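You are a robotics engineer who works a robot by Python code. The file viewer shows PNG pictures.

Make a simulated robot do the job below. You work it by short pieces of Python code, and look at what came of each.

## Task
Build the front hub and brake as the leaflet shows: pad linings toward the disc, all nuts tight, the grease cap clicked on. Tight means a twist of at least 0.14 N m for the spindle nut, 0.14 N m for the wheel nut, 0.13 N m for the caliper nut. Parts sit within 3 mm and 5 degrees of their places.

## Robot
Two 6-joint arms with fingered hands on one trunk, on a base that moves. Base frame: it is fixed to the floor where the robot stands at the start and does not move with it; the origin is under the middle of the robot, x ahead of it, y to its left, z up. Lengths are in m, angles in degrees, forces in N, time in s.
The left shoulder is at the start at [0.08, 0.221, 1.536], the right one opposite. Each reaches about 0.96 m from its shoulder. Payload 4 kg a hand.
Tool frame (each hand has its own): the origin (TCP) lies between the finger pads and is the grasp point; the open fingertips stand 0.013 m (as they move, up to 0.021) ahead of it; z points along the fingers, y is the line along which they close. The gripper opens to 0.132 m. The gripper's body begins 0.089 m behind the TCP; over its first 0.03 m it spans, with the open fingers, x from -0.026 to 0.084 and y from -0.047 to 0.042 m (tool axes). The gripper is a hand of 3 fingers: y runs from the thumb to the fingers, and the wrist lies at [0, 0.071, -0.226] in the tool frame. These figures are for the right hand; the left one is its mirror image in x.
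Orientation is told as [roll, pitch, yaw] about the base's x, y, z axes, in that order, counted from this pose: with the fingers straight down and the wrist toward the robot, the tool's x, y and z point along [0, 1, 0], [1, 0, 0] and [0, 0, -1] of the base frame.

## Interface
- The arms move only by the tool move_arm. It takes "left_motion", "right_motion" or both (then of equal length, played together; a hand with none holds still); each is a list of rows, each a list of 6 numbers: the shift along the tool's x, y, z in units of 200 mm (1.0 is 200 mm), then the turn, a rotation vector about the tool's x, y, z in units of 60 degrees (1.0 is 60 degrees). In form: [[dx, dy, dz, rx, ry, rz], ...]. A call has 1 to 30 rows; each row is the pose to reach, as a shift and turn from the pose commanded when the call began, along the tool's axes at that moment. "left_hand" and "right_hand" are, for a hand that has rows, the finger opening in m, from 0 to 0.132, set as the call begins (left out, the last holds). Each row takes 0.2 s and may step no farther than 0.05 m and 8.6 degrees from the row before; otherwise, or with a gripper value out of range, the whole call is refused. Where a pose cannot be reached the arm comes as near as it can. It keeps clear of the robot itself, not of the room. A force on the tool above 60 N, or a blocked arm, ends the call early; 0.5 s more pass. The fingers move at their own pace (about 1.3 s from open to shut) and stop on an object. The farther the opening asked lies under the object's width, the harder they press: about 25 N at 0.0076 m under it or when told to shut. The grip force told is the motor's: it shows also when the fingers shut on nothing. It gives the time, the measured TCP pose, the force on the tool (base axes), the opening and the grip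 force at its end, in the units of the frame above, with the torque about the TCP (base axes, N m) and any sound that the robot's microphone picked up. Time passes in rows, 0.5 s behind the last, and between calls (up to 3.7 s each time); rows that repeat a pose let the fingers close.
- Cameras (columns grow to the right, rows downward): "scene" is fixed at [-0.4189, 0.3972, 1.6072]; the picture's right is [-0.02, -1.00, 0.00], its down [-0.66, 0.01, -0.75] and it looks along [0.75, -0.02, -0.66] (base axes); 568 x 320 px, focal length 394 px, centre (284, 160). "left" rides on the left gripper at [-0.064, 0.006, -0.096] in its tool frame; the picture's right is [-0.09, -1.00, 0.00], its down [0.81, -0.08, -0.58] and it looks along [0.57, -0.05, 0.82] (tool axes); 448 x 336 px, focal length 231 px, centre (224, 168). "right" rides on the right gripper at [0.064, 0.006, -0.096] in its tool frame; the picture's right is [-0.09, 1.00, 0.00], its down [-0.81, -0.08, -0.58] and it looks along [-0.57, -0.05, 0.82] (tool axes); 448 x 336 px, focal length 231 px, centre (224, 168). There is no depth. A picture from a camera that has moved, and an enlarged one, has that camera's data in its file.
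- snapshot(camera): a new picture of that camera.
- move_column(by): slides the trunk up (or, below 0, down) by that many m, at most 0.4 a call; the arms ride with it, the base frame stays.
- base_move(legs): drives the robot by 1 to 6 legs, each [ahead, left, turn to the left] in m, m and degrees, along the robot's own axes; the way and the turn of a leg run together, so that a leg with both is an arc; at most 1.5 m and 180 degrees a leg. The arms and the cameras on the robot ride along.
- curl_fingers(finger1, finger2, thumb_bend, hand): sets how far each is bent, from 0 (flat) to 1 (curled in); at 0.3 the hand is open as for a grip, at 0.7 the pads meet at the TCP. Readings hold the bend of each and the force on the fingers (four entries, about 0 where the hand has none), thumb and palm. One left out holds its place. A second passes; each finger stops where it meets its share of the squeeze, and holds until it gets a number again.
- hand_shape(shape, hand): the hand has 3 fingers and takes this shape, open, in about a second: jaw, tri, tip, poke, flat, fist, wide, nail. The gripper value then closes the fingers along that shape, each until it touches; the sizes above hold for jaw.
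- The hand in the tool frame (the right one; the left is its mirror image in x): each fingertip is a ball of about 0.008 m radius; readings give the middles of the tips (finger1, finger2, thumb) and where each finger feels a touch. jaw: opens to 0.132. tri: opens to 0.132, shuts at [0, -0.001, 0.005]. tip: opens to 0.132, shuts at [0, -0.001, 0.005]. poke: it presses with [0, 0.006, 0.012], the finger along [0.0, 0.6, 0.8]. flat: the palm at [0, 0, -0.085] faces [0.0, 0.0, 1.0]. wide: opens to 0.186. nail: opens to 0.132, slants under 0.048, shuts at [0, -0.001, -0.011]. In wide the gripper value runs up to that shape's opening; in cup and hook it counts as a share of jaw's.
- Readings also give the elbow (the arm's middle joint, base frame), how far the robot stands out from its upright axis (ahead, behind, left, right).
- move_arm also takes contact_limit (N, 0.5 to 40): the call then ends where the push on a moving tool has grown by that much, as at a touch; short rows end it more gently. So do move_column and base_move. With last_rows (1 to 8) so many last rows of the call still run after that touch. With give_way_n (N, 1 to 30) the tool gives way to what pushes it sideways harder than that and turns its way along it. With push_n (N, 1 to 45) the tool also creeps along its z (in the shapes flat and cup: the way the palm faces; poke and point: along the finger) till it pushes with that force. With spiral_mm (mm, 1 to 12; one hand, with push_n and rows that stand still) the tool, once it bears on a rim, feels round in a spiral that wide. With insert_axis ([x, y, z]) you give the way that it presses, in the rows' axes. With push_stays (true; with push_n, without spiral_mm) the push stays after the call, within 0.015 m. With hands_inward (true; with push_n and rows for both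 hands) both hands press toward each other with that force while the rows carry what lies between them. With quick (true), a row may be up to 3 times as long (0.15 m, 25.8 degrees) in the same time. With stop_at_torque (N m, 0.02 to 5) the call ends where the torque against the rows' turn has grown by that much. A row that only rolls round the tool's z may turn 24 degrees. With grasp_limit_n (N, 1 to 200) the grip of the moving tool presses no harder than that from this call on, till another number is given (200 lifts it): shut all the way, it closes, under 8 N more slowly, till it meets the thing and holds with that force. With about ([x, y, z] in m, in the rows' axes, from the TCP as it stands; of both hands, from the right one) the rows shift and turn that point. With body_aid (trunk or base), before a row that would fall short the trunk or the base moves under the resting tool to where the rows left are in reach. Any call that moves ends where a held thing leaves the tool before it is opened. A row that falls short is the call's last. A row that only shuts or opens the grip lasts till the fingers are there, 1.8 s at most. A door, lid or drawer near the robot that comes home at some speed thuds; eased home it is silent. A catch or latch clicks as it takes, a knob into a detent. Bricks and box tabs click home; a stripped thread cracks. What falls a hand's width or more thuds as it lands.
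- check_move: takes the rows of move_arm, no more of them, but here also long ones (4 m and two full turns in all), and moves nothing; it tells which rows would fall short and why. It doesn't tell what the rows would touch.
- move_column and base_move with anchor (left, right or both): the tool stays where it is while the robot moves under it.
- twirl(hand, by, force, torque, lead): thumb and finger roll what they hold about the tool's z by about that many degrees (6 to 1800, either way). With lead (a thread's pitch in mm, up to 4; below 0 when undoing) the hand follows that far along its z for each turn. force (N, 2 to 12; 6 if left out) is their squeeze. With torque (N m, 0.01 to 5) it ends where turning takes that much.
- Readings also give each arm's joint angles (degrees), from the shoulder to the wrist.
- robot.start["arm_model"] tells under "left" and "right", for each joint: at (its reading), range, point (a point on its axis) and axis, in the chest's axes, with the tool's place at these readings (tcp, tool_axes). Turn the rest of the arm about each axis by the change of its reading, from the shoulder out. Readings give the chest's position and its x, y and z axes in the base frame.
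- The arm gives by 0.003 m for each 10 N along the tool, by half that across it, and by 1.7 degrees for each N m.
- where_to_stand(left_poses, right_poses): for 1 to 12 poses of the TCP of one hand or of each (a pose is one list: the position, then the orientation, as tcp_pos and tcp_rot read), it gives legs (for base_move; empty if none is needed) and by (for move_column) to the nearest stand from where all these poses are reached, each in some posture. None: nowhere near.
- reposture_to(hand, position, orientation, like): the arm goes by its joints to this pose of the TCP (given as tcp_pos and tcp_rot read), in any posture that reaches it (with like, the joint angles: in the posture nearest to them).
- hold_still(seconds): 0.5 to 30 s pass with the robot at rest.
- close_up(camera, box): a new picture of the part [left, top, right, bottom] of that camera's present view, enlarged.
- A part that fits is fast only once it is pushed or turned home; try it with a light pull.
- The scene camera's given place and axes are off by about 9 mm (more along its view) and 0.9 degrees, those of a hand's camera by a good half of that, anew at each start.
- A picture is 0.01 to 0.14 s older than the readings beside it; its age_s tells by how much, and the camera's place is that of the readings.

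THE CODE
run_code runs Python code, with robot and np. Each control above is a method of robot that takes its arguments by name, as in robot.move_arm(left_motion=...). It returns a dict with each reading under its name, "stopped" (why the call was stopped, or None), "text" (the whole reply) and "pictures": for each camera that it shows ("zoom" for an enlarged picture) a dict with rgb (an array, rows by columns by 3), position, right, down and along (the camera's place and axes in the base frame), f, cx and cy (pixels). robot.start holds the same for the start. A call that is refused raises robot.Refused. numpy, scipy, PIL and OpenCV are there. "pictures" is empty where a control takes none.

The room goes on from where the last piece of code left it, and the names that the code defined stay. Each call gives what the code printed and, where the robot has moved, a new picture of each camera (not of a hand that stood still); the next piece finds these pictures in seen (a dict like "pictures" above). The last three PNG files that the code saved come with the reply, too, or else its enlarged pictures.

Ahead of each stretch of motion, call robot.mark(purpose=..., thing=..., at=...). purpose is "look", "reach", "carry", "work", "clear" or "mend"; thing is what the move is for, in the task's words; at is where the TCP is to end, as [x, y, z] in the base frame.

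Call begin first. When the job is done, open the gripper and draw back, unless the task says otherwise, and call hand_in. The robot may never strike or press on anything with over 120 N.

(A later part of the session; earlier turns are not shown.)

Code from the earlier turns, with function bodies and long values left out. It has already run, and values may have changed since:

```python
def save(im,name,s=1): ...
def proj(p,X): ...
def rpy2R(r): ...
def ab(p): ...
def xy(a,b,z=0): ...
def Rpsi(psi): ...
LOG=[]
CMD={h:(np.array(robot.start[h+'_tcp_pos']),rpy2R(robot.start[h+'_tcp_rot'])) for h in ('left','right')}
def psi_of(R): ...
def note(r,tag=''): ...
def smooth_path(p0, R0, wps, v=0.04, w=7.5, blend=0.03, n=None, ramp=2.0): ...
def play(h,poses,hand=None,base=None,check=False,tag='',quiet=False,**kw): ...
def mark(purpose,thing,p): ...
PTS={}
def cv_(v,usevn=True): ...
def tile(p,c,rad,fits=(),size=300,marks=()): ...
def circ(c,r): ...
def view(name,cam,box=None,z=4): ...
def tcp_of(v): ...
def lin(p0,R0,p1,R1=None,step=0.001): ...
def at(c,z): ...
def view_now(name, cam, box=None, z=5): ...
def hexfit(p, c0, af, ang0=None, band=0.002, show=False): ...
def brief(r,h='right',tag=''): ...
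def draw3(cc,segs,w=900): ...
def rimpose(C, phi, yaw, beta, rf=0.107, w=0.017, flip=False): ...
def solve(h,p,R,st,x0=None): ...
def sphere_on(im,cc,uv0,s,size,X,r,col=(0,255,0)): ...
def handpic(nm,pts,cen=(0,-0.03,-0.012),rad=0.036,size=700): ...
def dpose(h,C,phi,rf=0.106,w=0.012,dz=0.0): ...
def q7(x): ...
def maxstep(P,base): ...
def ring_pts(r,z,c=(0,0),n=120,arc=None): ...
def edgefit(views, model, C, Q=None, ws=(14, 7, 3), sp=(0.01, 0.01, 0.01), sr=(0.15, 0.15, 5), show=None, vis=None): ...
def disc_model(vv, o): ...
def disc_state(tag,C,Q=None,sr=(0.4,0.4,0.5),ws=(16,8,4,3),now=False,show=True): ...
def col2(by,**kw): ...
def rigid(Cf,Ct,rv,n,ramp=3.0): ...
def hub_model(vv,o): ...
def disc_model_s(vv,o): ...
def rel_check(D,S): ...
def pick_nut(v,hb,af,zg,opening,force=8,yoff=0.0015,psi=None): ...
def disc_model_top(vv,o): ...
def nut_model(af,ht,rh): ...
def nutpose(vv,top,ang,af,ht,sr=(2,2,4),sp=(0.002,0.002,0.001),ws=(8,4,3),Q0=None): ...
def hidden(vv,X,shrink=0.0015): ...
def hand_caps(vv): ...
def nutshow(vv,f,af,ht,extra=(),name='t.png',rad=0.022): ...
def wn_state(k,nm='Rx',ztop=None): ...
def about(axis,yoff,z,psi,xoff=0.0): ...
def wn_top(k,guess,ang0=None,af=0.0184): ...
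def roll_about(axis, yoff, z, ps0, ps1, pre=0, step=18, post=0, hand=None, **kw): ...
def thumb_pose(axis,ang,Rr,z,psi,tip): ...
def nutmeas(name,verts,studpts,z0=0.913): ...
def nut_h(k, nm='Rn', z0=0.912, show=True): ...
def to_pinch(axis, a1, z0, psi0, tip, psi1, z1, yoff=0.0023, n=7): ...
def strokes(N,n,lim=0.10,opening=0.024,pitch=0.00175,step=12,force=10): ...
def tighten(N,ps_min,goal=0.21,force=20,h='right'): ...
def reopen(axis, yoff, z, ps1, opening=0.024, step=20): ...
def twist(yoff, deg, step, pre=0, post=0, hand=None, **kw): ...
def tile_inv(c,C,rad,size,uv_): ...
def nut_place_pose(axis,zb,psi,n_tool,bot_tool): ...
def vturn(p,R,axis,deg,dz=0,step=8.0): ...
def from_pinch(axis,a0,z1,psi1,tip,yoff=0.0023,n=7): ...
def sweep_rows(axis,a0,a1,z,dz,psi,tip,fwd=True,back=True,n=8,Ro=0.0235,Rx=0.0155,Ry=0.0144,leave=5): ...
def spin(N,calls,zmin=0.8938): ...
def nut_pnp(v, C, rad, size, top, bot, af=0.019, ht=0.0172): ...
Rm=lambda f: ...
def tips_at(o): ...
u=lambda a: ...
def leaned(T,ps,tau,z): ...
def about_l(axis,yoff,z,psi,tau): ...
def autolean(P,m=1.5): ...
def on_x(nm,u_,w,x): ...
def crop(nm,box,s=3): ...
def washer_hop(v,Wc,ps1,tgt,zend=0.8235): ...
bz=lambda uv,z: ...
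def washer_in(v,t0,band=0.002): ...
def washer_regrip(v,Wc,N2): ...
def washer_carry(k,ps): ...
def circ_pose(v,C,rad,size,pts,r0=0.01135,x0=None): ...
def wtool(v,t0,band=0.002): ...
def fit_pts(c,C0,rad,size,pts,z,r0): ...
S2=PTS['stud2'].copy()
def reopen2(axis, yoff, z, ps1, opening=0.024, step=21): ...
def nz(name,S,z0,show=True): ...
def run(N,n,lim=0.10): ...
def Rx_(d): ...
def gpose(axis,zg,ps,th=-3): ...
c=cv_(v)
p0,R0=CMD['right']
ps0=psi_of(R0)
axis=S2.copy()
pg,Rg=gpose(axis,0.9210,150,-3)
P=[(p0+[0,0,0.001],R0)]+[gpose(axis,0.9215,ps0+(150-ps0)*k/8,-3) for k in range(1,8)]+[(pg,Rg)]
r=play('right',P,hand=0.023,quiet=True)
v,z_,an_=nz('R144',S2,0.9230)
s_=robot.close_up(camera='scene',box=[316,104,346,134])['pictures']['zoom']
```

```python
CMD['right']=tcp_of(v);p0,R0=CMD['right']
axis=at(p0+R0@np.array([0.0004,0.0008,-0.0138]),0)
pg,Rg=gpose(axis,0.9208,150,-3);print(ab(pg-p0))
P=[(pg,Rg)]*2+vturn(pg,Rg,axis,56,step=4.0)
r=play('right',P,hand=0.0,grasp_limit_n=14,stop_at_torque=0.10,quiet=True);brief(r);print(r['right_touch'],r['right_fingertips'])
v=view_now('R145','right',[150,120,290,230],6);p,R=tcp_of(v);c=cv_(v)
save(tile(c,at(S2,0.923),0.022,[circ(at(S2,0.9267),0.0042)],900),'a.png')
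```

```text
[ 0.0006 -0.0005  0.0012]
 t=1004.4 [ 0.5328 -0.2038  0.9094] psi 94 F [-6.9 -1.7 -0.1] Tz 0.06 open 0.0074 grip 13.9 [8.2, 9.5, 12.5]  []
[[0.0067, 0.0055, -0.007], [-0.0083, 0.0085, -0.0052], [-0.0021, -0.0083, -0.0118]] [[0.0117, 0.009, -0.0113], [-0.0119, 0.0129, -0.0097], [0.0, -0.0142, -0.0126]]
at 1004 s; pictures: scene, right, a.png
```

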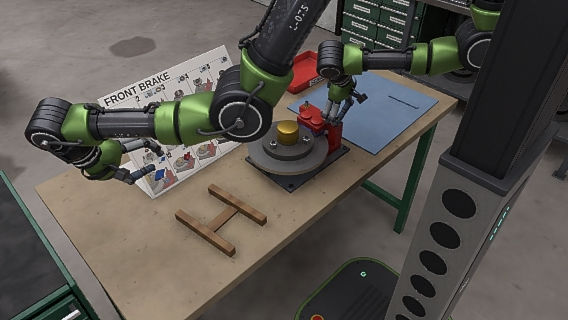

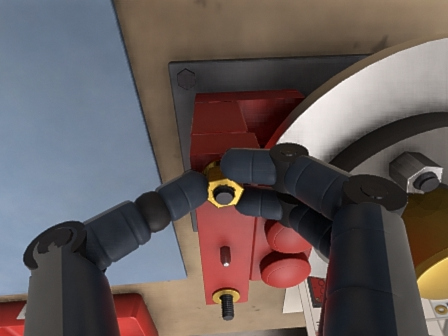

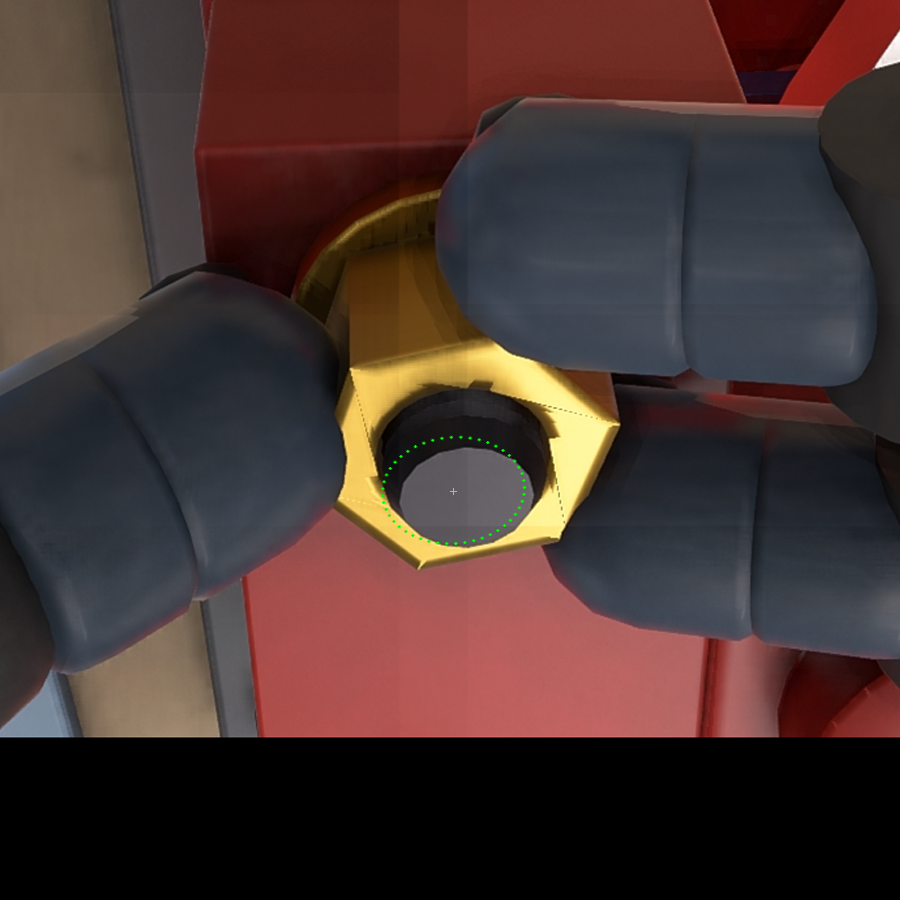

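```python
for tag,r_,cm in LOG:
    try:
        for h in ('right','left'):
            T=r_[h+'_ft_torque'][2]
            if T>0.125 and r_[h+'_opening']<0.04 and r_[h+'_grip_force']>8:
                print(h,round(r_['time']),'Tz',round(T,3),'open',r_[h+'_opening'],'grip',r_[h+'_grip_force'],'z',r_[h+'_tcp_pos'][2],'tips',np.round(np.array(r_[h+'_fingertips'])[:,2],3),(r_['stopped'] or '')[:50])
    except Exception as e: pass
print([ (round(r_['time']),r_['text'][:200]) for tag,r_,cm in LOG if 'roll' in r_['text'][:400] or 'twirl' in r_['text']][:6])
```

```text
right 400 Tz 0.24 open 0.0209 grip 18.0 z 0.9148 tips [-0.012 -0.01  -0.013] 
right 606 Tz 0.17 open 0.0109 grip 19.5 z 0.8921 tips [-0.012 -0.01  -0.014] 
right 607 Tz 0.21 open 0.0106 grip 19.4 z 0.8922 tips [-0.011 -0.01  -0.014] 
right 619 Tz 0.19 open 0.0119 grip 25.0 z 0.8917 tips [-0.012 -0.01  -0.014] 
right 620 Tz 0.2 open 0.0119 grip 25.2 z 0.8917 tips [-0.012 -0.01  -0.014] 
right 621 Tz 0.18 open 0.0118 grip 24.3 z 0.8918 tips [-0.012 -0.01  -0.014] 
right 622 Tz 0.2 open 0.0118 grip 24.9 z 0.8917 tips [-0.012 -0.01  -0.014] 
right 693 Tz 0.18 open 0.0117 grip 25.2 z 0.8922 tips [-0.011 -0.011 -0.013] 
right 695 Tz 0.17 open 0.0117 grip 24.9 z 0.892 tips [-0.011 -0.011 -0.013] 
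right 701 Tz 0.15 open 0.0125 grip 25.1 z 0.8921 tips [-0.011 -0.011 -0.012] 
right 793 Tz 0.16 open 0.0151 grip 25.0 z 0.9069 tips [0.004 0.004 0.003] stopped in row 8 (right hand): the torque grew by 
right 801 Tz 0.14 open 0.0105 grip 25.2 z 0.9057 tips [0.005 0.005 0.004] 
right 802 Tz 0.19 open 0.0104 grip 25.0 z 0.9057 tips [0.005 0.005 0.004] 
[]
at 1004 s; pictures: none, as the robot has not moved
```

```python
for tag,r_,cm in LOG:
    if 'time' in r_ and (783<r_['time']<808 or 394<r_['time']<402):
        print(round(r_['time'],1),'Tz',r_['right_ft_torque'][2],'psi',round(psi_of(rpy2R(r_['right_tcp_rot']))),ab(r_['right_tcp_pos']),'open',r_['right_opening'],r_['right_grip_force'],r_['right_fingertips'],r_['right_finger forces'],r_.get('right_touch'),[ (k,r_[k]) for k in r_ if 'shape' in k and 'right' in k])
```

```text
397.1 Tz -0.02 psi 140 [ 0.5949 -0.0619  0.9151] open 0.0219 7.4 [[0.0129, 0.0157, -0.0121], [-0.0128, 0.0194, -0.0101], [-0.0001, -0.0191, -0.0129]] [1.4, 5.0, 0.1, 0.1, 6.5, 0.0] [[0.006, 0.0126, -0.0108], [-0.0112, 0.0129, -0.0111], [-0.0005, -0.0133, -0.0125]] [('right_shape', 'nail')]
397.6 Tz 0.02 psi 140 [ 0.595  -0.0619  0.9149] open 0.0217 18.1 [[0.0129, 0.0157, -0.0121], [-0.0128, 0.0194, -0.0101], [-0.0001, -0.0191, -0.0129]] [6.0, 10.1, 0.0, 0.0, 14.9, 0.0] [[0.0064, 0.0109, -0.0058], [-0.0107, 0.014, -0.0102], [0.0005, -0.0132, -0.0136]] [('right_shape', 'nail')]
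398.9 Tz 0.11 psi 138 [ 0.5946 -0.062   0.9148] open 0.0211 17.9 [[0.0129, 0.0157, -0.0121], [-0.0128, 0.0194, -0.0101], [-0.0001, -0.0191, -0.0129]] [7.7, 10.6, 0.1, 0.1, 16.5, 0.0] [[0.0071, 0.0108, -0.0057], [-0.0103, 0.0144, -0.0105], [-0.0004, -0.0127, -0.0129]] [('right_shape', 'nail')]
400.2 Tz 0.24 psi 136 [ 0.5944 -0.0621  0.9148] open 0.0209 18.0 [[0.0129, 0.0157, -0.0121], [-0.0128, 0.0194, -0.0101], [-0.0001, -0.0191, -0.0129]] [9.3, 12.4, 0.0, 0.1, 16.3, 0.0] [[0.0067, 0.0112, -0.0059], [-0.0109, 0.0149, -0.0107], [-0.0004, -0.0133, -0.0128]] [('right_shape', 'nail')]
784.3 Tz 0.01 psi 70 [ 0.6419 -0.0923  0.9099] open 0.0404 0.0 [[0.0119, 0.0298, 0.0048], [-0.0115, 0.0302, 0.0052], [-0.0005, -0.0274, 0.0039]] [0.0, 0.0, 0.0, 0.0, 0.1, 0.1] None [('right_shape', 'jaw')]
788.6 Tz -0.05 psi 72 [ 0.6424 -0.0935  0.9077] open 0.0292 0.0 [[0.0127, 0.0228, 0.0043], [-0.0112, 0.0223, 0.0048], [-0.0002, -0.0233, 0.0036]] [0.0, 0.0, 0.0, 0.0, 0.1, 0.1] None [('right_shape', 'jaw')]
789.5 Tz -0.01 psi 67 [ 0.637  -0.0988  0.9085] open 0.0253 0.1 [[0.0118, 0.0209, 0.0045], [-0.0115, 0.02, 0.0058], [-0.0003, -0.0213, 0.0035]] [0.1, 0.0, 0.0, 0.1, 0.1, 0.0] None [('right_shape', 'jaw')]
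792.8 Tz 0.16 psi 64 [ 0.6393 -0.0988  0.9069] open 0.0151 25.0 [[0.0117, 0.0139, 0.0043], [-0.012, 0.0126, 0.0041], [0.0004, -0.0129, 0.0033]] [14.9, 9.5, 0.0, 0.0, 24.6, 0.0] [[0.0084, 0.0112, 0.0032], [-0.0084, 0.0091, 0.004], [0.0013, -0.007, 0.0027]] [('right_shape', 'jaw')]
795.3 Tz 0.12 psi 73 [ 0.6442 -0.0906  0.9063] open 0.0159 24.8 [[0.0117, 0.0139, 0.0043], [-0.0125, 0.0133, 0.0017], [0.0004, -0.0129, 0.0033]] [14.0, 7.7, 0.0, 0.0, 27.9, 0.1] [[0.0076, 0.0102, 0.0037], [-0.0078, 0.0095, 0.0026], [0.0018, -0.008, 0.0029]] [('right_shape', 'jaw')]
797.4 Tz -0.01 psi 32 [ 0.6409 -0.0896  0.9079] open 0.026 0.1 [[0.0114, 0.0183, 0.0042], [-0.0122, 0.018, 0.0042], [-0.0005, -0.0184, 0.0031]] [0.1, 0.3, 0.0, 0.0, 0.0, 0.0] None [('right_shape', 'jaw')]
800.1 Tz 0.1 psi 26 [ 0.6411 -0.0878  0.9057] open 0.0106 25.0 [[0.0122, 0.0087, 0.0047], [-0.0117, 0.0141, 0.0048], [-0.0007, -0.0111, 0.0038]] [16.0, 10.4, 0.1, 0.1, 21.6, 0.0] [[0.0065, 0.0076, 0.0097], [-0.0076, 0.0121, 0.0036], [-0.0001, -0.0052, 0.0034]] [('right_shape', 'jaw')]
800.9 Tz 0.14 psi 23 [ 0.6409 -0.0878  0.9057] open 0.0105 25.2 [[0.0122, 0.0087, 0.0047], [-0.0117, 0.0141, 0.0048], [-0.0007, -0.0111, 0.0038]] [18.5, 10.1, 0.0, 0.0, 22.4, 0.0] [[0.008, 0.0056, 0.0099], [-0.0067, 0.0122, 0.004], [0.0008, -0.0062, 0.0023]] [('right_shape', 'jaw')]
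801.6 Tz 0.19 psi 21 [ 0.6407 -0.0876  0.9057] open 0.0104 25.0 [[0.0122, 0.0087, 0.0047], [-0.0117, 0.0141, 0.0048], [-0.0007, -0.0111, 0.0038]] [18.7, 10.6, 0.0, 0.0, 23.1, 0.0] [[0.007, 0.0061, 0.0107], [-0.0073, 0.0118, 0.0029], [0.0011, -0.0062, 0.0032]] [('right_shape', 'jaw')]
at 1004 s; pictures: none, as the robot has not moved
```

```python
CMD['right']=tcp_of(v);p0,R0=CMD['right']
mark('reach','caliper nut',at(S2,0.9235))
pu,Ru=about(S2,0.0015,0.951,134)
P=[(p0,R0)]+smooth_path(p0,R0,[(p0+[0,0,0.012],R0),(pu,Ru)],v=0.02,blend=0.01,ramp=1.0)
print(maxstep(P,CMD['right']),len(P))
r=play('right',P,hand=0.024,quiet=True);brief(r)
r=note(robot.hand_shape(shape='jaw',hand='right'));brief(r)
pd,Rd=about(S2,0.0015,0.940,134)
r=play('right',lin(pu,Ru,pd,step=0.003),hand=0.030,quiet=True);brief(r);print(r['right_fingertips'])
v,z_,an_=nz('R146',S2,0.9228)
```

```text
[0.0086 7.4471] 8
 t=1008.6 [ 0.5369 -0.2052  0.952 ] psi 134 F [1.4 0.6 0.3] Tz 0.02 open 0.0231 grip 0.0 [0.0, 0.1, 0.0]  []
 t=1009.5 [ 0.5369 -0.2052  0.9519] psi 134 F [ 1.3 -0.4 -0.1] Tz 0.02 open 0.1284 grip 0.1 [0.1, 0.0, 0.0]  []
 t=1010.9 [ 0.5371 -0.2027  0.9405] psi 134 F [ 0.3 -0.1 -0.9] Tz -0.03 open 0.0418 grip 4.2 [0.0, 0.0, 0.0]  []
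[[0.0123, 0.029, 0.0053], [-0.0122, 0.0297, 0.0063], [0.0, -0.031, 0.0039]]
[ 0.5373 -0.2022  0.9409] nut top 0.9222 ang 11.5 af 15.9 e 0.6 in tool [ 2.   1.4 18.7]
at 1011 s; pictures: scene, right, a.png
```

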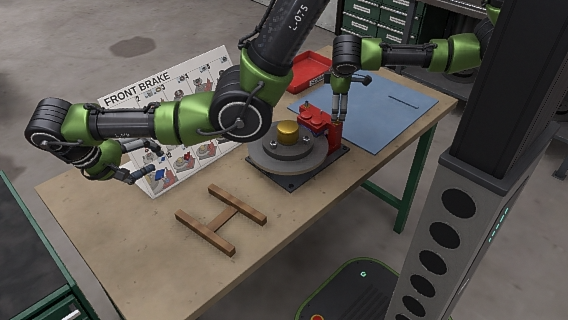

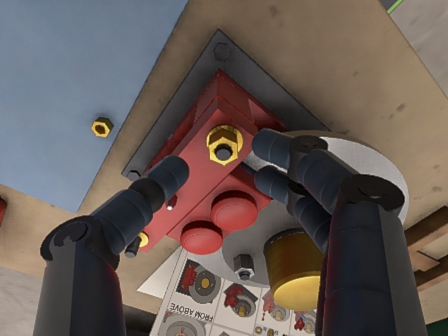

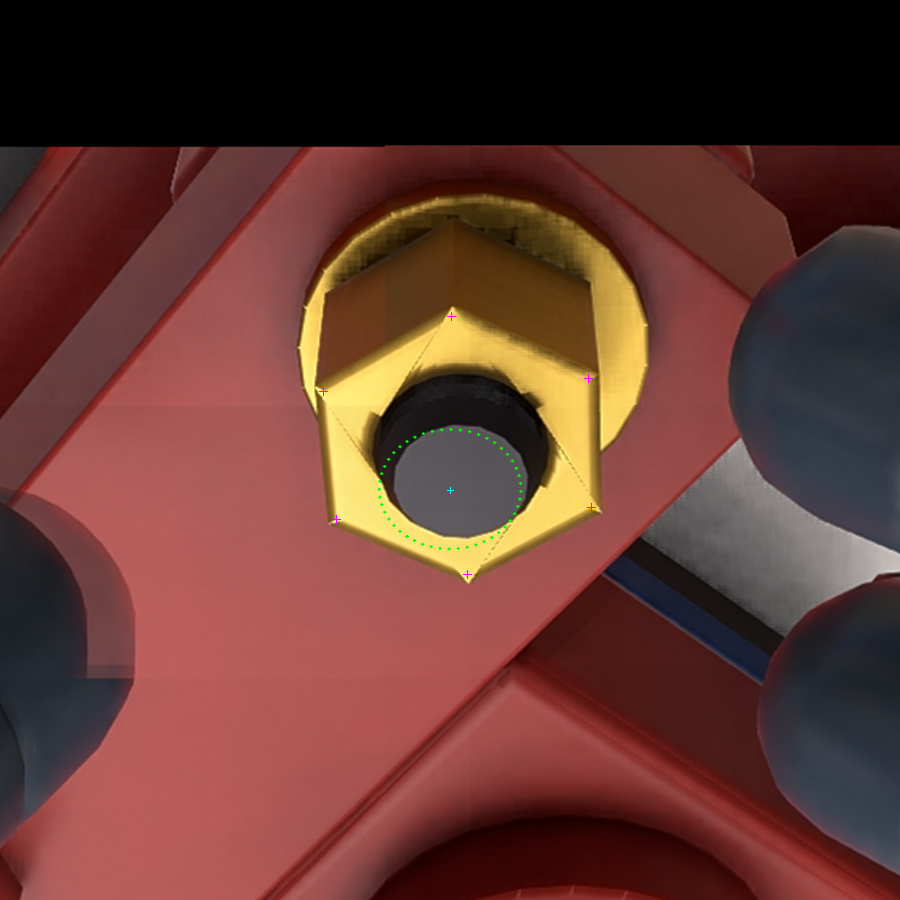

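```python
c=cv_(v);h_=hexfit(c,at(S2,0.9228),0.0168,11.5,band=0.002);print(ab(h_['c']),h_['af'],h_['ang'])
axis=at(S2,0)*0.5+at(h_['c'],0)*0.5
CMD['right']=tcp_of(v);p0,R0=CMD['right']
pg,Rg=about(axis,0.002,0.9236,134)
P=[(at(pg,0.935),Rg),(at(pg,0.930),Rg),(at(pg,0.926),Rg),(pg,Rg)]
r=play('right',P,hand=0.028,quiet=True);brief(r)
v=view('R147','right',[150,110,290,220],6);p,R=tcp_of(v);c=cv_(v)
h_=hexfit(c,at(S2,0.9228),0.0168,11.5,band=0.002);print(ab(p),'nut in tool',(R.T@(h_['c']-p)*1000).round(1),h_['af'],h_['ang'],r['right_fingertips'])
save(tile(c,at(S2,0.923),0.025,[],900,h_['V']),'a.png')
s_=robot.close_up(camera='scene',box=[316,104,346,134])['pictures']['zoom'];save(s_['rgb'],'c.png',2)
```

```text
[ 0.5344 -0.2023  0.9228] 0.015803495960680456 11.473272857923678
 t=1012.5 [ 0.5349 -0.2045  0.9251] psi 134 F [-0.3 -0.9  1.9] Tz 0.01 open 0.0287 grip 0.0 [0.1, 1.2, 0.2]  []
[ 0.5355 -0.2048  0.9252] nut in tool [-2.2  2.5  2.4] 0.01608383652959619 11.27589861300617 [[0.012, 0.0222, 0.005], [-0.0121, 0.022, 0.0044], [0.0001, -0.0235, 0.0034]]
at 1013 s; pictures: scene, right, a.png, c.png
```

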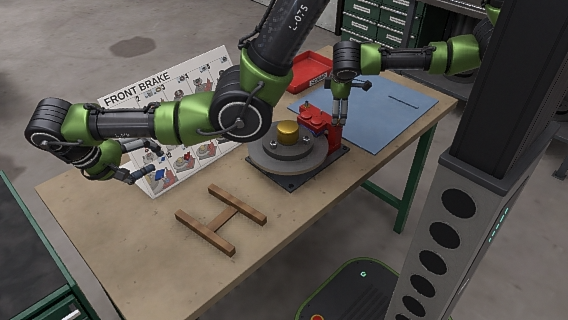

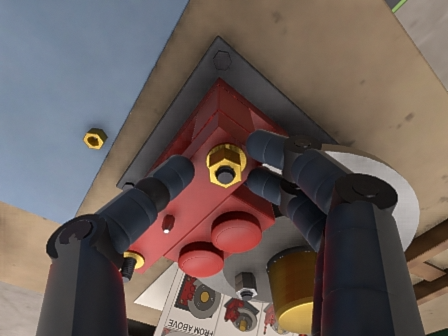

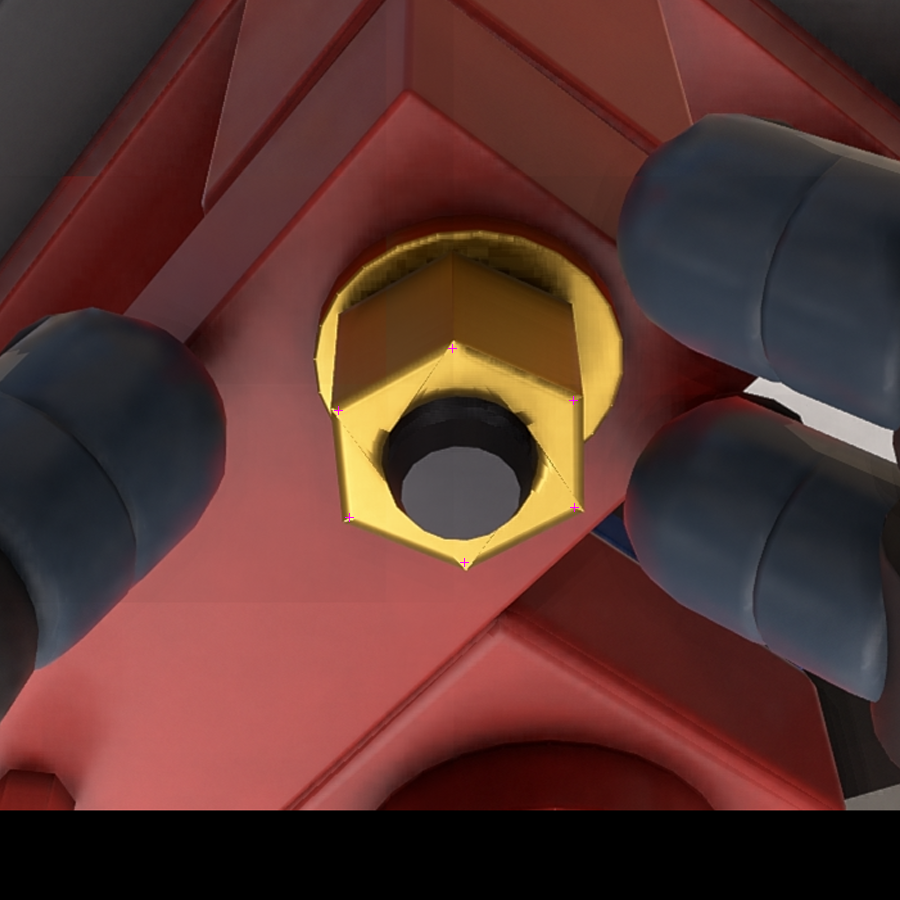

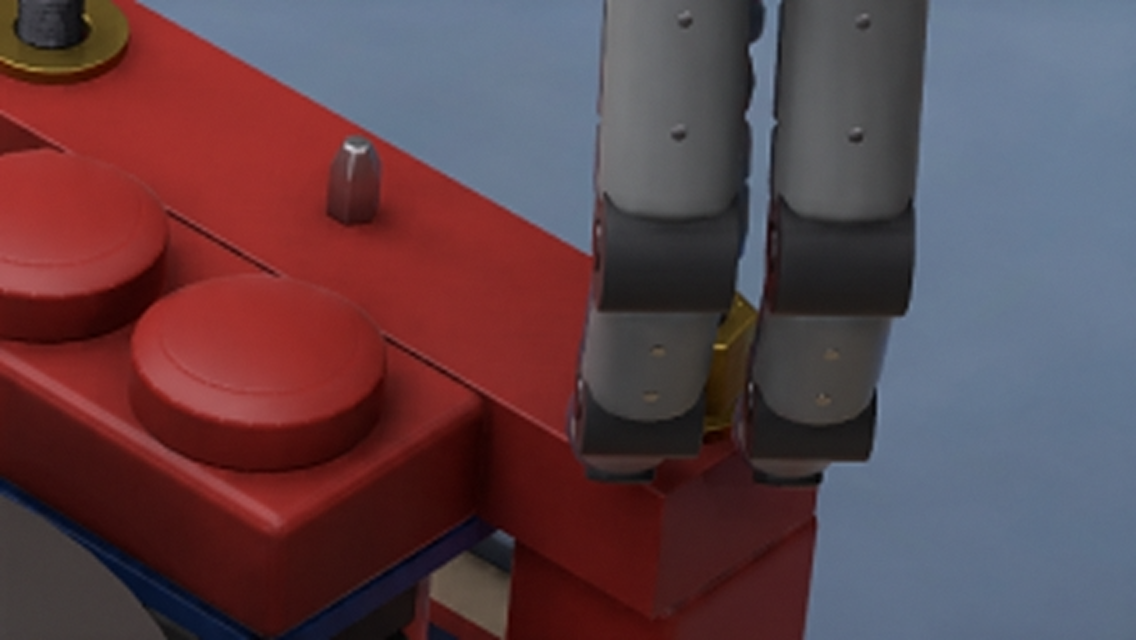

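```python
mark('work','caliper nut',at(S2,0.9255))
CMD['right']=tcp_of(v);p0,R0=CMD['right']
axis=at(h_['c'],0)
pg,Rg=about(axis,0.002,p0[2]+0.0002,134)
r=play('right',[(pg,Rg)],quiet=True)
r=twist(0.002,14,2.0,pre=2,post=2,hand=0.0,grasp_limit_n=200,stop_at_torque=0.22);brief(r);print(r['right_touch'],r['right_fingertips'],r['right_ft_torque'])
v=view_now('R148','right',[150,110,290,220],6);p,R=tcp_of(v);c=cv_(v)
save(tile(c,at(S2,0.923),0.025,[],900),'a.png')
```

```text
t=1015.7 [ 0.5356 -0.2034  0.9243] psi 122 F [0.  1.3 1.1] Tz 0.17 open 0.0167 grip 25.0 [18.3, 13.6, 21.0] stopped in row 9 (right hand): the torque grew by the amount asked; the commanded pose is now the measured one []
[[0.0072, 0.0104, 0.012], [-0.007, 0.0093, 0.0138], [0.0012, -0.0079, 0.0012]] [[0.0112, 0.012, 0.004], [-0.0125, 0.0109, 0.0042], [0.0004, -0.0141, 0.0012]] [0.03, 0.22, 0.17]
at 1016 s; pictures: scene, right, a.png
```

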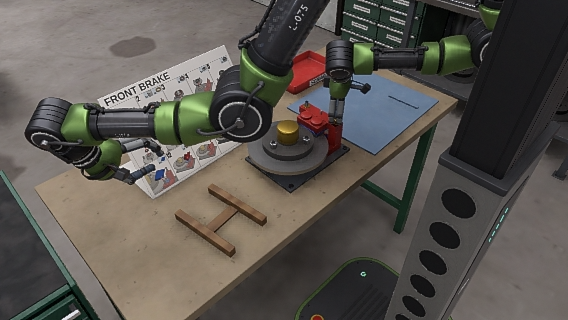

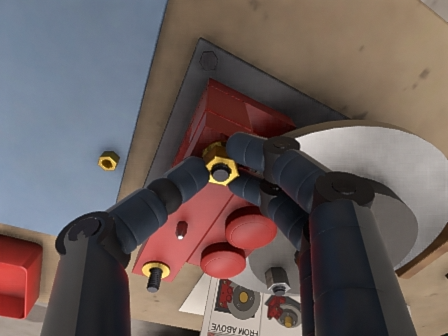

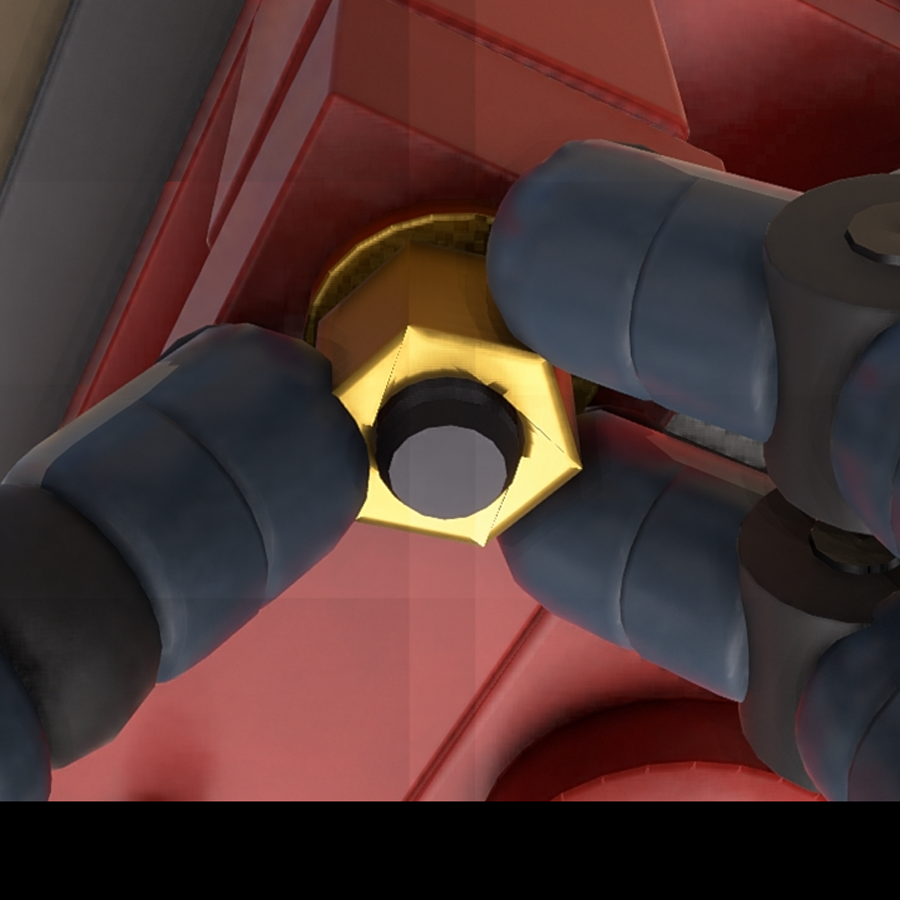

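```python
GJ=np.array([0.0,0.0015,0.004])
def jpose(axis,zg,ps,th=-8): R=Rpsi(ps)@Rx_(th);return (at(axis,zg)-R@GJ,R)
CMD['right']=tcp_of(v);p0,R0=CMD['right']
axis=at(S2,0)+xy(0.0,0.0)
pg,Rg=jpose(axis,0.9220,135)
P=[(p0,R0),jpose(axis,0.9225,128,-4),(pg,Rg)];print(maxstep(P,CMD['right']))
r=play('right',P,hand=0.024,quiet=True);brief(r)
v=view('R149','right',[150,110,290,220],6);p,R=tcp_of(v);c=cv_(v)
h_=hexfit(c,at(S2,0.9228),0.0168,11.5,band=0.002);print(ab(p),ab(h_['c']),'nut in tool',(R.T@(h_['c']-p)*1000).round(1),h_['af'],h_['ang'],r['right_fingertips'])
save(tile(c,at(S2,0.923),0.025,[],900,h_['V']),'a.png')
s_=robot.close_up(camera='scene',box=[316,104,346,134])['pictures']['zoom'];save(s_['rgb'],'c.png',2)
```

```text
[0.0037 8.061 ]
 t=1017.6 [ 0.5361 -0.2067  0.9265] psi 135 F [-0.8 -4.9  0.6] Tz -0.08 open 0.025 grip 0.1 [0.0, 0.0, 4.8]  []
[ 0.5363 -0.2059  0.9266] [ 0.5354 -0.2019  0.9228] nut in tool [-2.2  3.   4.2] 0.015985936964631436 10.729783605724341 [[0.0113, 0.0197, 0.0056], [-0.012, 0.0198, 0.0049], [0.0001, -0.0234, 0.0053]]
at 1018 s; pictures: scene, right, a.png, c.png
```

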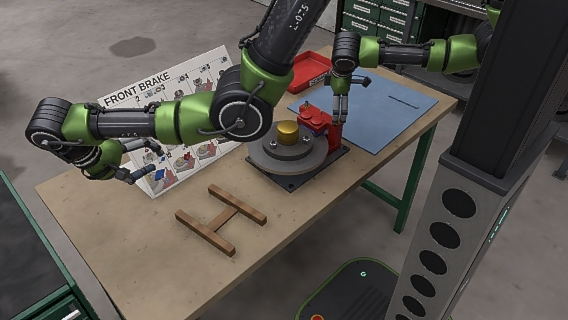

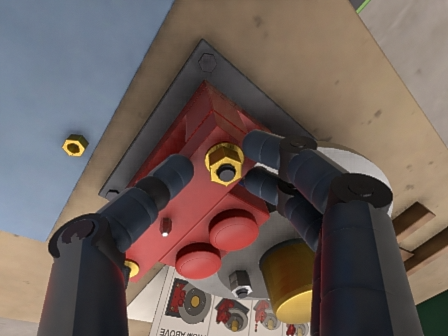

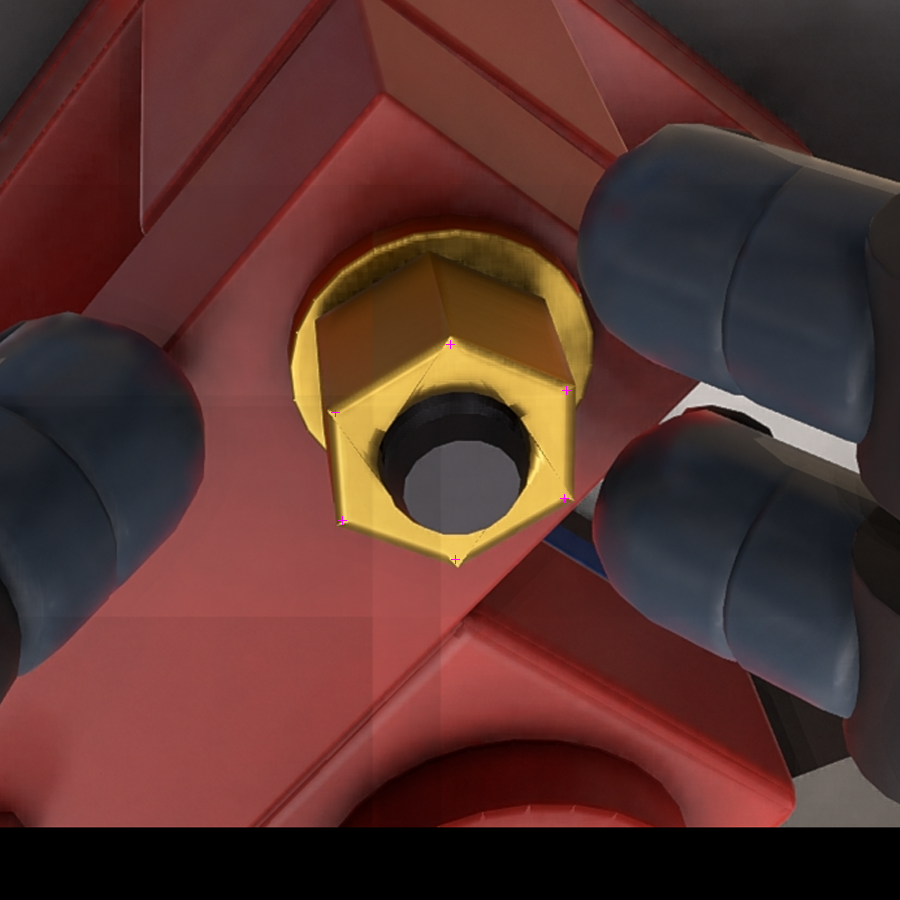

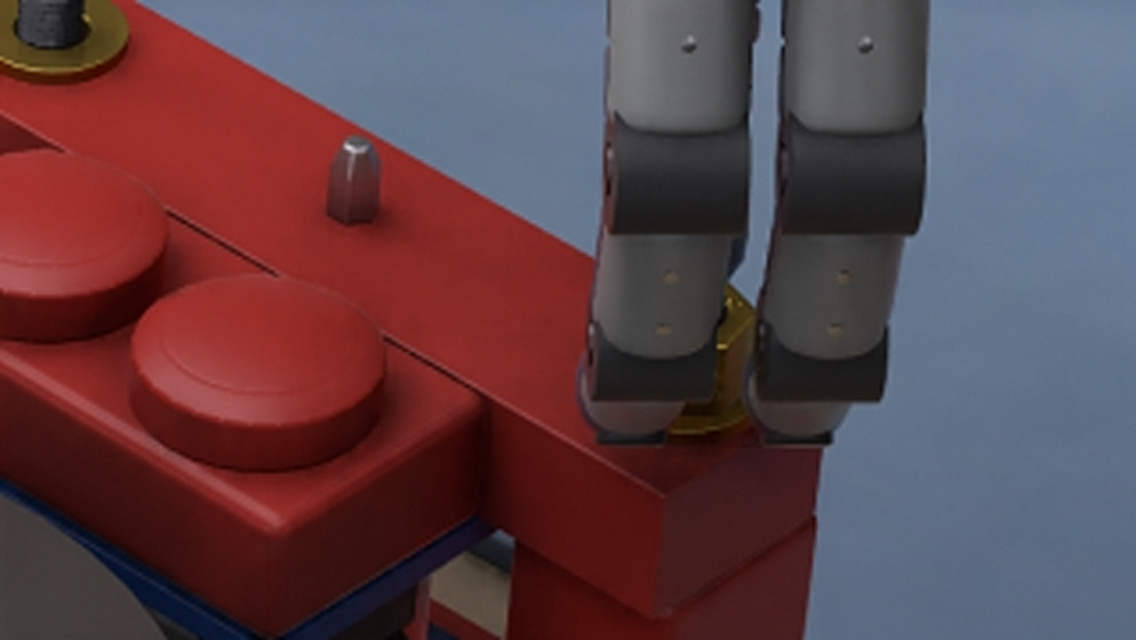

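```python
mark('mend','caliper nut',at(S2,0.9105))
CMD['right']=tcp_of(v);p0,R0=CMD['right']
pu,Ru=gpose(S2,0.960,134,-4)
P=smooth_path(p0,R0,[(p0+[0,0,0.008]+xy(0,-0.001),R0),(pu,Ru)],v=0.012,blend=0.006,ramp=1.0)
r=play('right',P,quiet=True);brief(r)
r=note(robot.hand_shape(shape='nail',hand='right'))
pd,Rd=gpose(S2,0.9400,134,-4)
r=play('right',lin(pu,Ru,pd,step=0.0035),hand=0.023,quiet=True);brief(r);print(r['right_fingertips'])
v=view('R150','right',[150,110,290,220],6);p,R=tcp_of(v);c=cv_(v)
h_=hexfit(c,at(S2,0.9228),0.0168,11.5,band=0.002);print(ab(p),ab(h_['c']),'nut in tool',(R.T@(h_['c']-p)*1000).round(1),h_['af'],h_['ang'])
save(tile(c,at(S2,0.923),0.025,[],900,h_['V']),'a.png')
```

```text
t=1018.6 [ 0.5352 -0.2007  0.9494] psi 134 F [-0.1  0.1  0. ] Tz 0.01 open 0.0247 grip 0.1 [0.0, 0.1, 0.0]  []
 t=1021.3 [ 0.5358 -0.2002  0.9287] psi 134 F [ 0.8 -0.3 -0.3] Tz -0.02 open 0.0287 grip 8.9 [0.0, 0.1, 0.0]  []
[[0.0119, 0.0227, -0.0118], [-0.0117, 0.0228, -0.0115], [0.0008, -0.0226, -0.0116]]
[ 0.536  -0.2     0.9298] [ 0.5356 -0.2017  0.9228] nut in tool [ 1.5 -1.4  6.9] 0.01604344236045965 10.891460345262786
at 1021 s; pictures: scene, right, a.png
```

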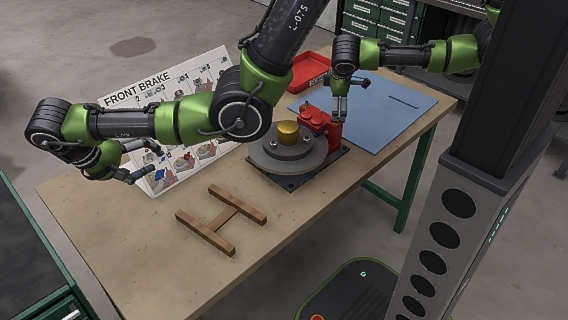

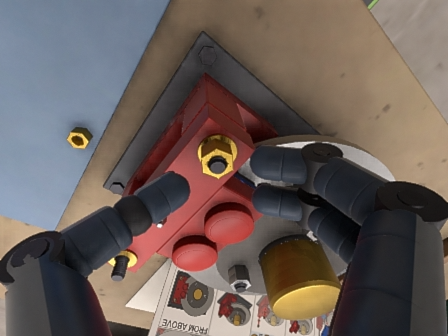

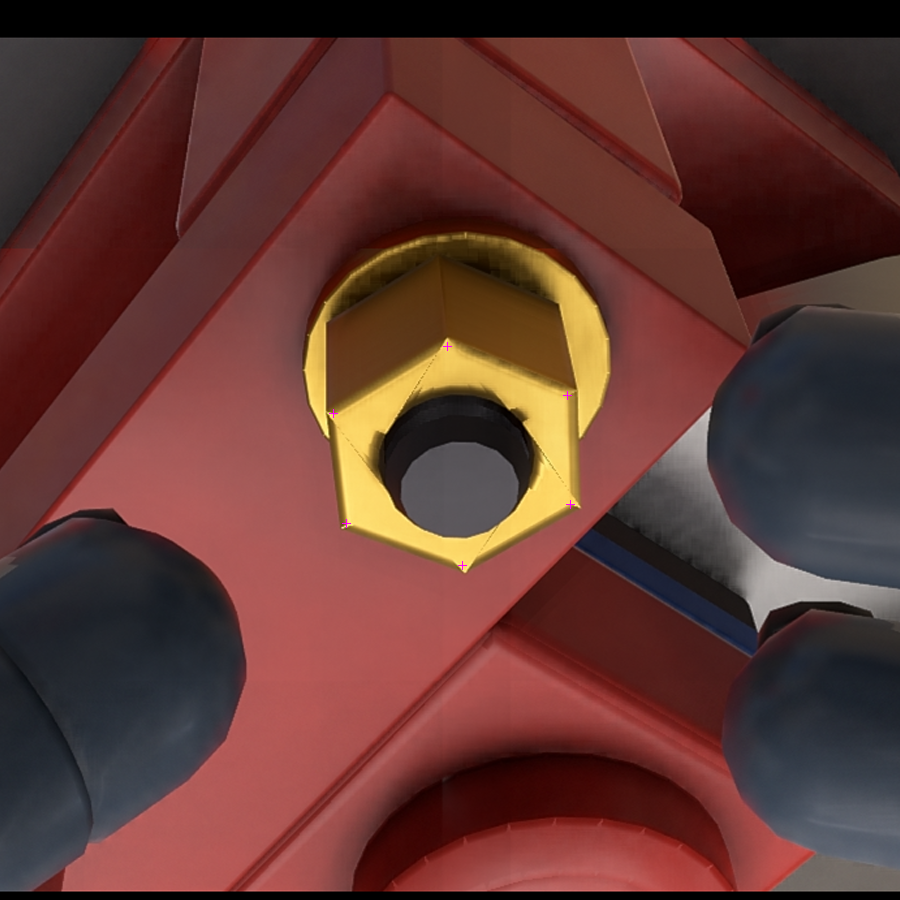

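```python
mark('work','caliper nut',at(S2,0.9098))
CMD['right']=tcp_of(v);p0,R0=CMD['right']
axis=at(S2,0)*0.4+at(h_['c'],0)*0.6
pg,Rg=gpose(axis,0.9222,135,-4)
P=[(at(pg,0.924),Rg),(at(pg,0.918),Rg),(at(pg,0.9135),Rg),(pg,Rg)]
r=play('right',P,quiet=True);brief(r);print(r['right_fingertips'])
v=view('R151','right',[150,120,290,230],6);p,R=tcp_of(v);c=cv_(v)
h_=hexfit(c,at(S2,0.9228),0.0168,11.5,band=0.002);print(ab(p),ab(h_['c']),'nut in tool',(R.T@(h_['c']-p)*1000).round(1),h_['af'],h_['ang'])
save(tile(c,at(S2,0.923),0.025,[],900,h_['V']),'a.png')
```

```text
t=1022.5 [ 0.5356 -0.2036  0.9097] psi 135 F [ 0.5 -1.  -0.2] Tz 0.01 open 0.0231 grip 0.1 [0.0, 0.0, 0.1]  []
[[0.0119, 0.0197, -0.011], [-0.0121, 0.0192, -0.0109], [0.0009, -0.0195, -0.0113]]
[ 0.5359 -0.2034  0.9104] [ 0.5349 -0.2031  0.9228] nut in tool [  0.5   1.7 -12.3] 0.015982650335266156 10.933484675487197
at 1022 s; pictures: scene, right, a.png
```

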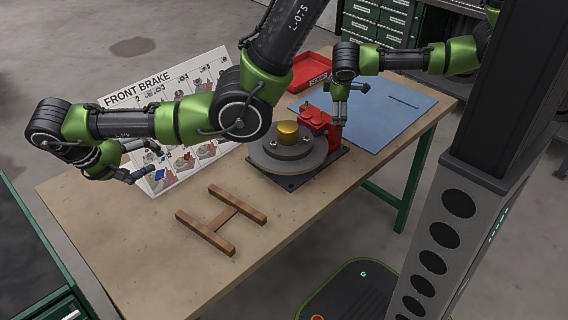

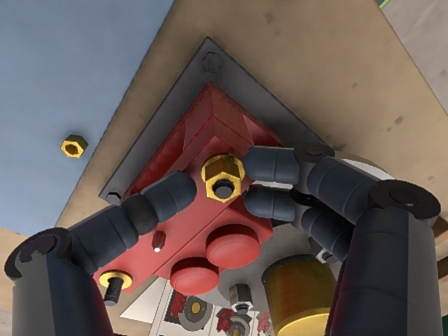

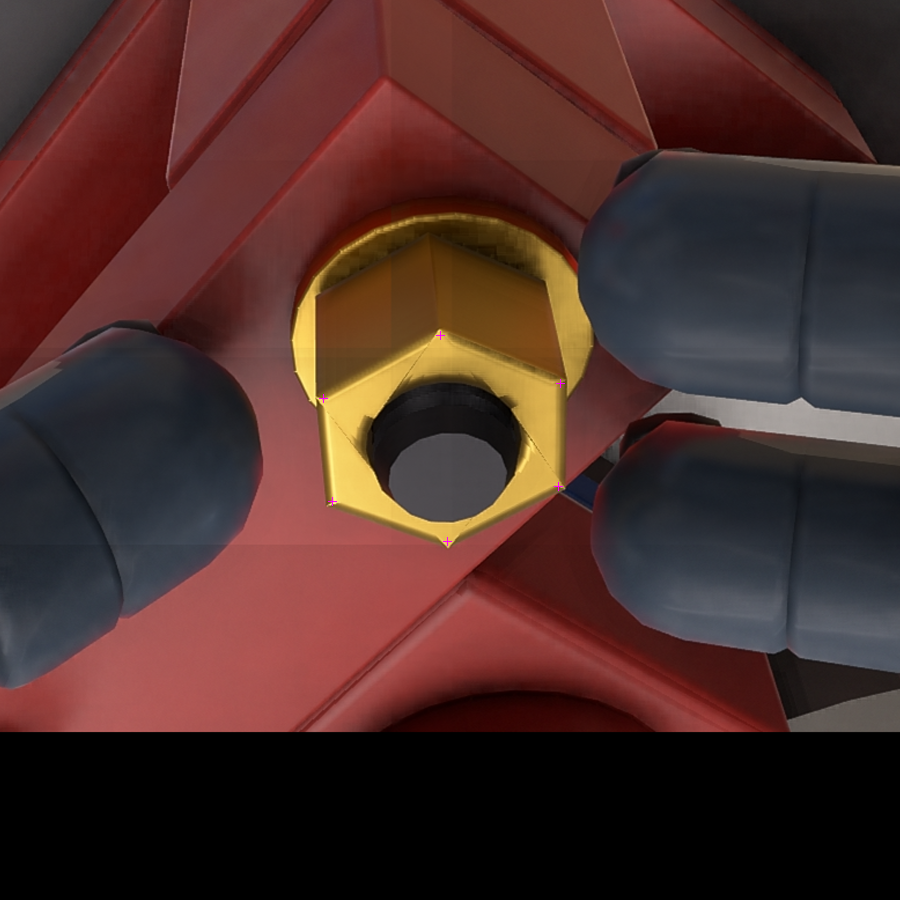

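```python
CMD['right']=tcp_of(v);p0,R0=CMD['right']
axis=at(h_['c'],0)
pg=p0+[0,0,-0.0007]
P=[(pg,R0)]*4+vturn(pg,R0,axis,18,dz=-0.0005,step=2.0);P+=[P[-1]]*2
r=play('right',P,hand=0.0,grasp_limit_n=200,stop_at_torque=0.24,quiet=True);brief(r);print(r['right_touch'],r['right_fingertips'],r['right_ft_torque'])
v=view_now('R152','right',[150,120,290,230],6);p,R=tcp_of(v);c=cv_(v)
save(tile(c,at(S2,0.923),0.022,[],900),'a.png')
```

```text
t=1028.8 [ 0.5344 -0.2048  0.9093] psi 117 F [-3.1 -2.8  2. ] Tz 0.25 open 0.0087 grip 25.3 [25.2, 15.4, 25.6]  []
[[0.0067, 0.0058, -0.0066], [-0.0065, 0.0072, -0.003], [0.0016, -0.0055, -0.0137]] [[0.0117, 0.0109, -0.0103], [-0.0126, 0.0151, -0.0113], [-0.0004, -0.0122, -0.0128]] [0.09, 0.18, 0.25]
at 1029 s; pictures: scene, right, a.png
```

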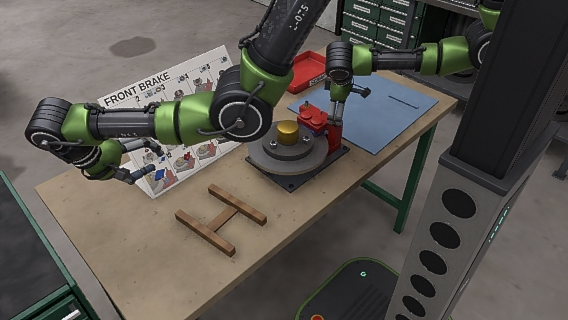

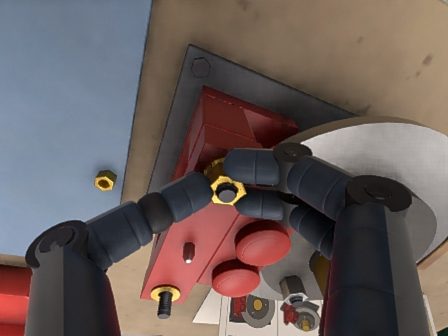

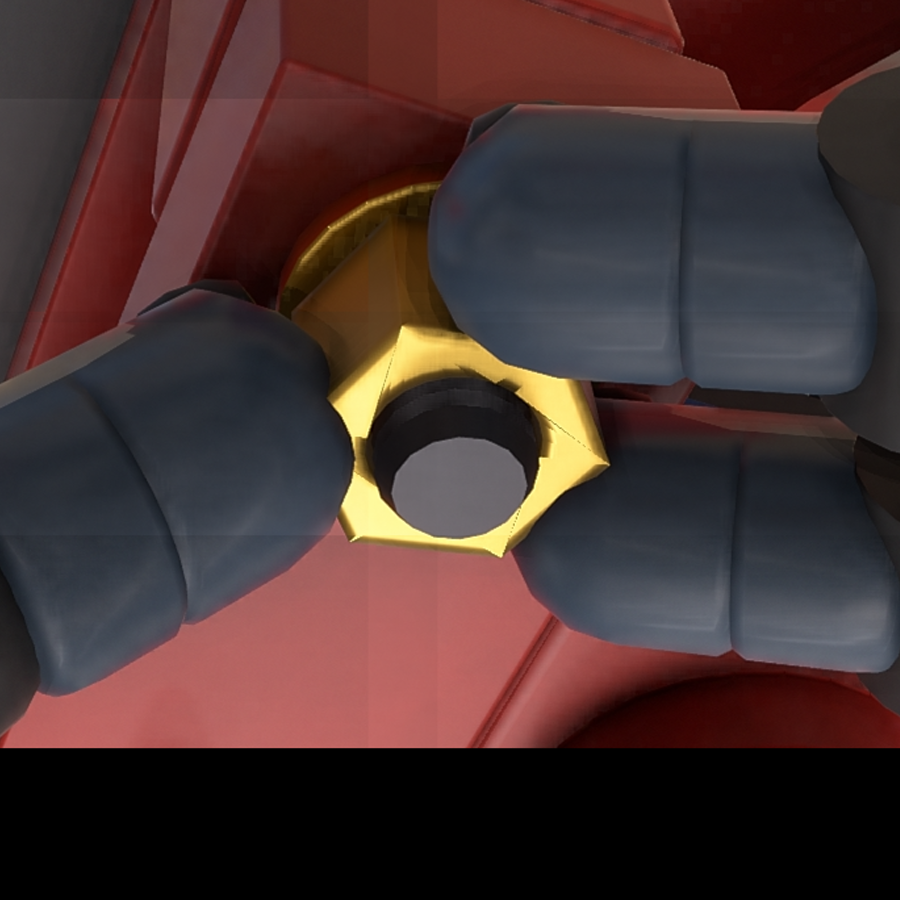

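```python
mark('clear','caliper nut',at(S2,0.94))
CMD['right']=tcp_of(v);p0,R0=CMD['right']
P=[(p0+[0,0,0.0005],R0),(p0+[0,0,0.004],R0),(p0+[0,0,0.012],R0),(p0+[0,0,0.022],R0),(p0+[0,0,0.028],R0)]
r=play('right',P,hand=0.026,quiet=True);brief(r)
v=view('R153','right',[150,90,290,200],6);p,R=tcp_of(v);c=cv_(v)
h_=hexfit(c,at(S2,0.9228),0.0168,10,band=0.002);print(ab(p),ab(h_['c']),h_['af'],h_['ang'])
save(tile(c,at(S2,0.923),0.025,[],900,h_['V']),'a.png')
s_=robot.close_up(camera='scene',box=[296,98,356,153])['pictures']['zoom'];save(s_['rgb'],'c.png',2)
vg=view('R153g','right');cg=cv_(vg);uv=proj(cg,PTS['gn1']);print(uv)
```

```text
t=1032.0 [ 0.534  -0.2048  0.9393] psi 117 F [-0.3  0.7 -0.6] Tz -0.01 open 0.0267 grip 0.0 [0.0, 0.1, 0.0]  []
[ 0.5348 -0.2039  0.9392] [ 0.5347 -0.2026  0.9228] 0.016018282672337163 11.019081623232413
[454.6972 666.8505]
at 1032 s; pictures: scene, right, a.png, c.png
```

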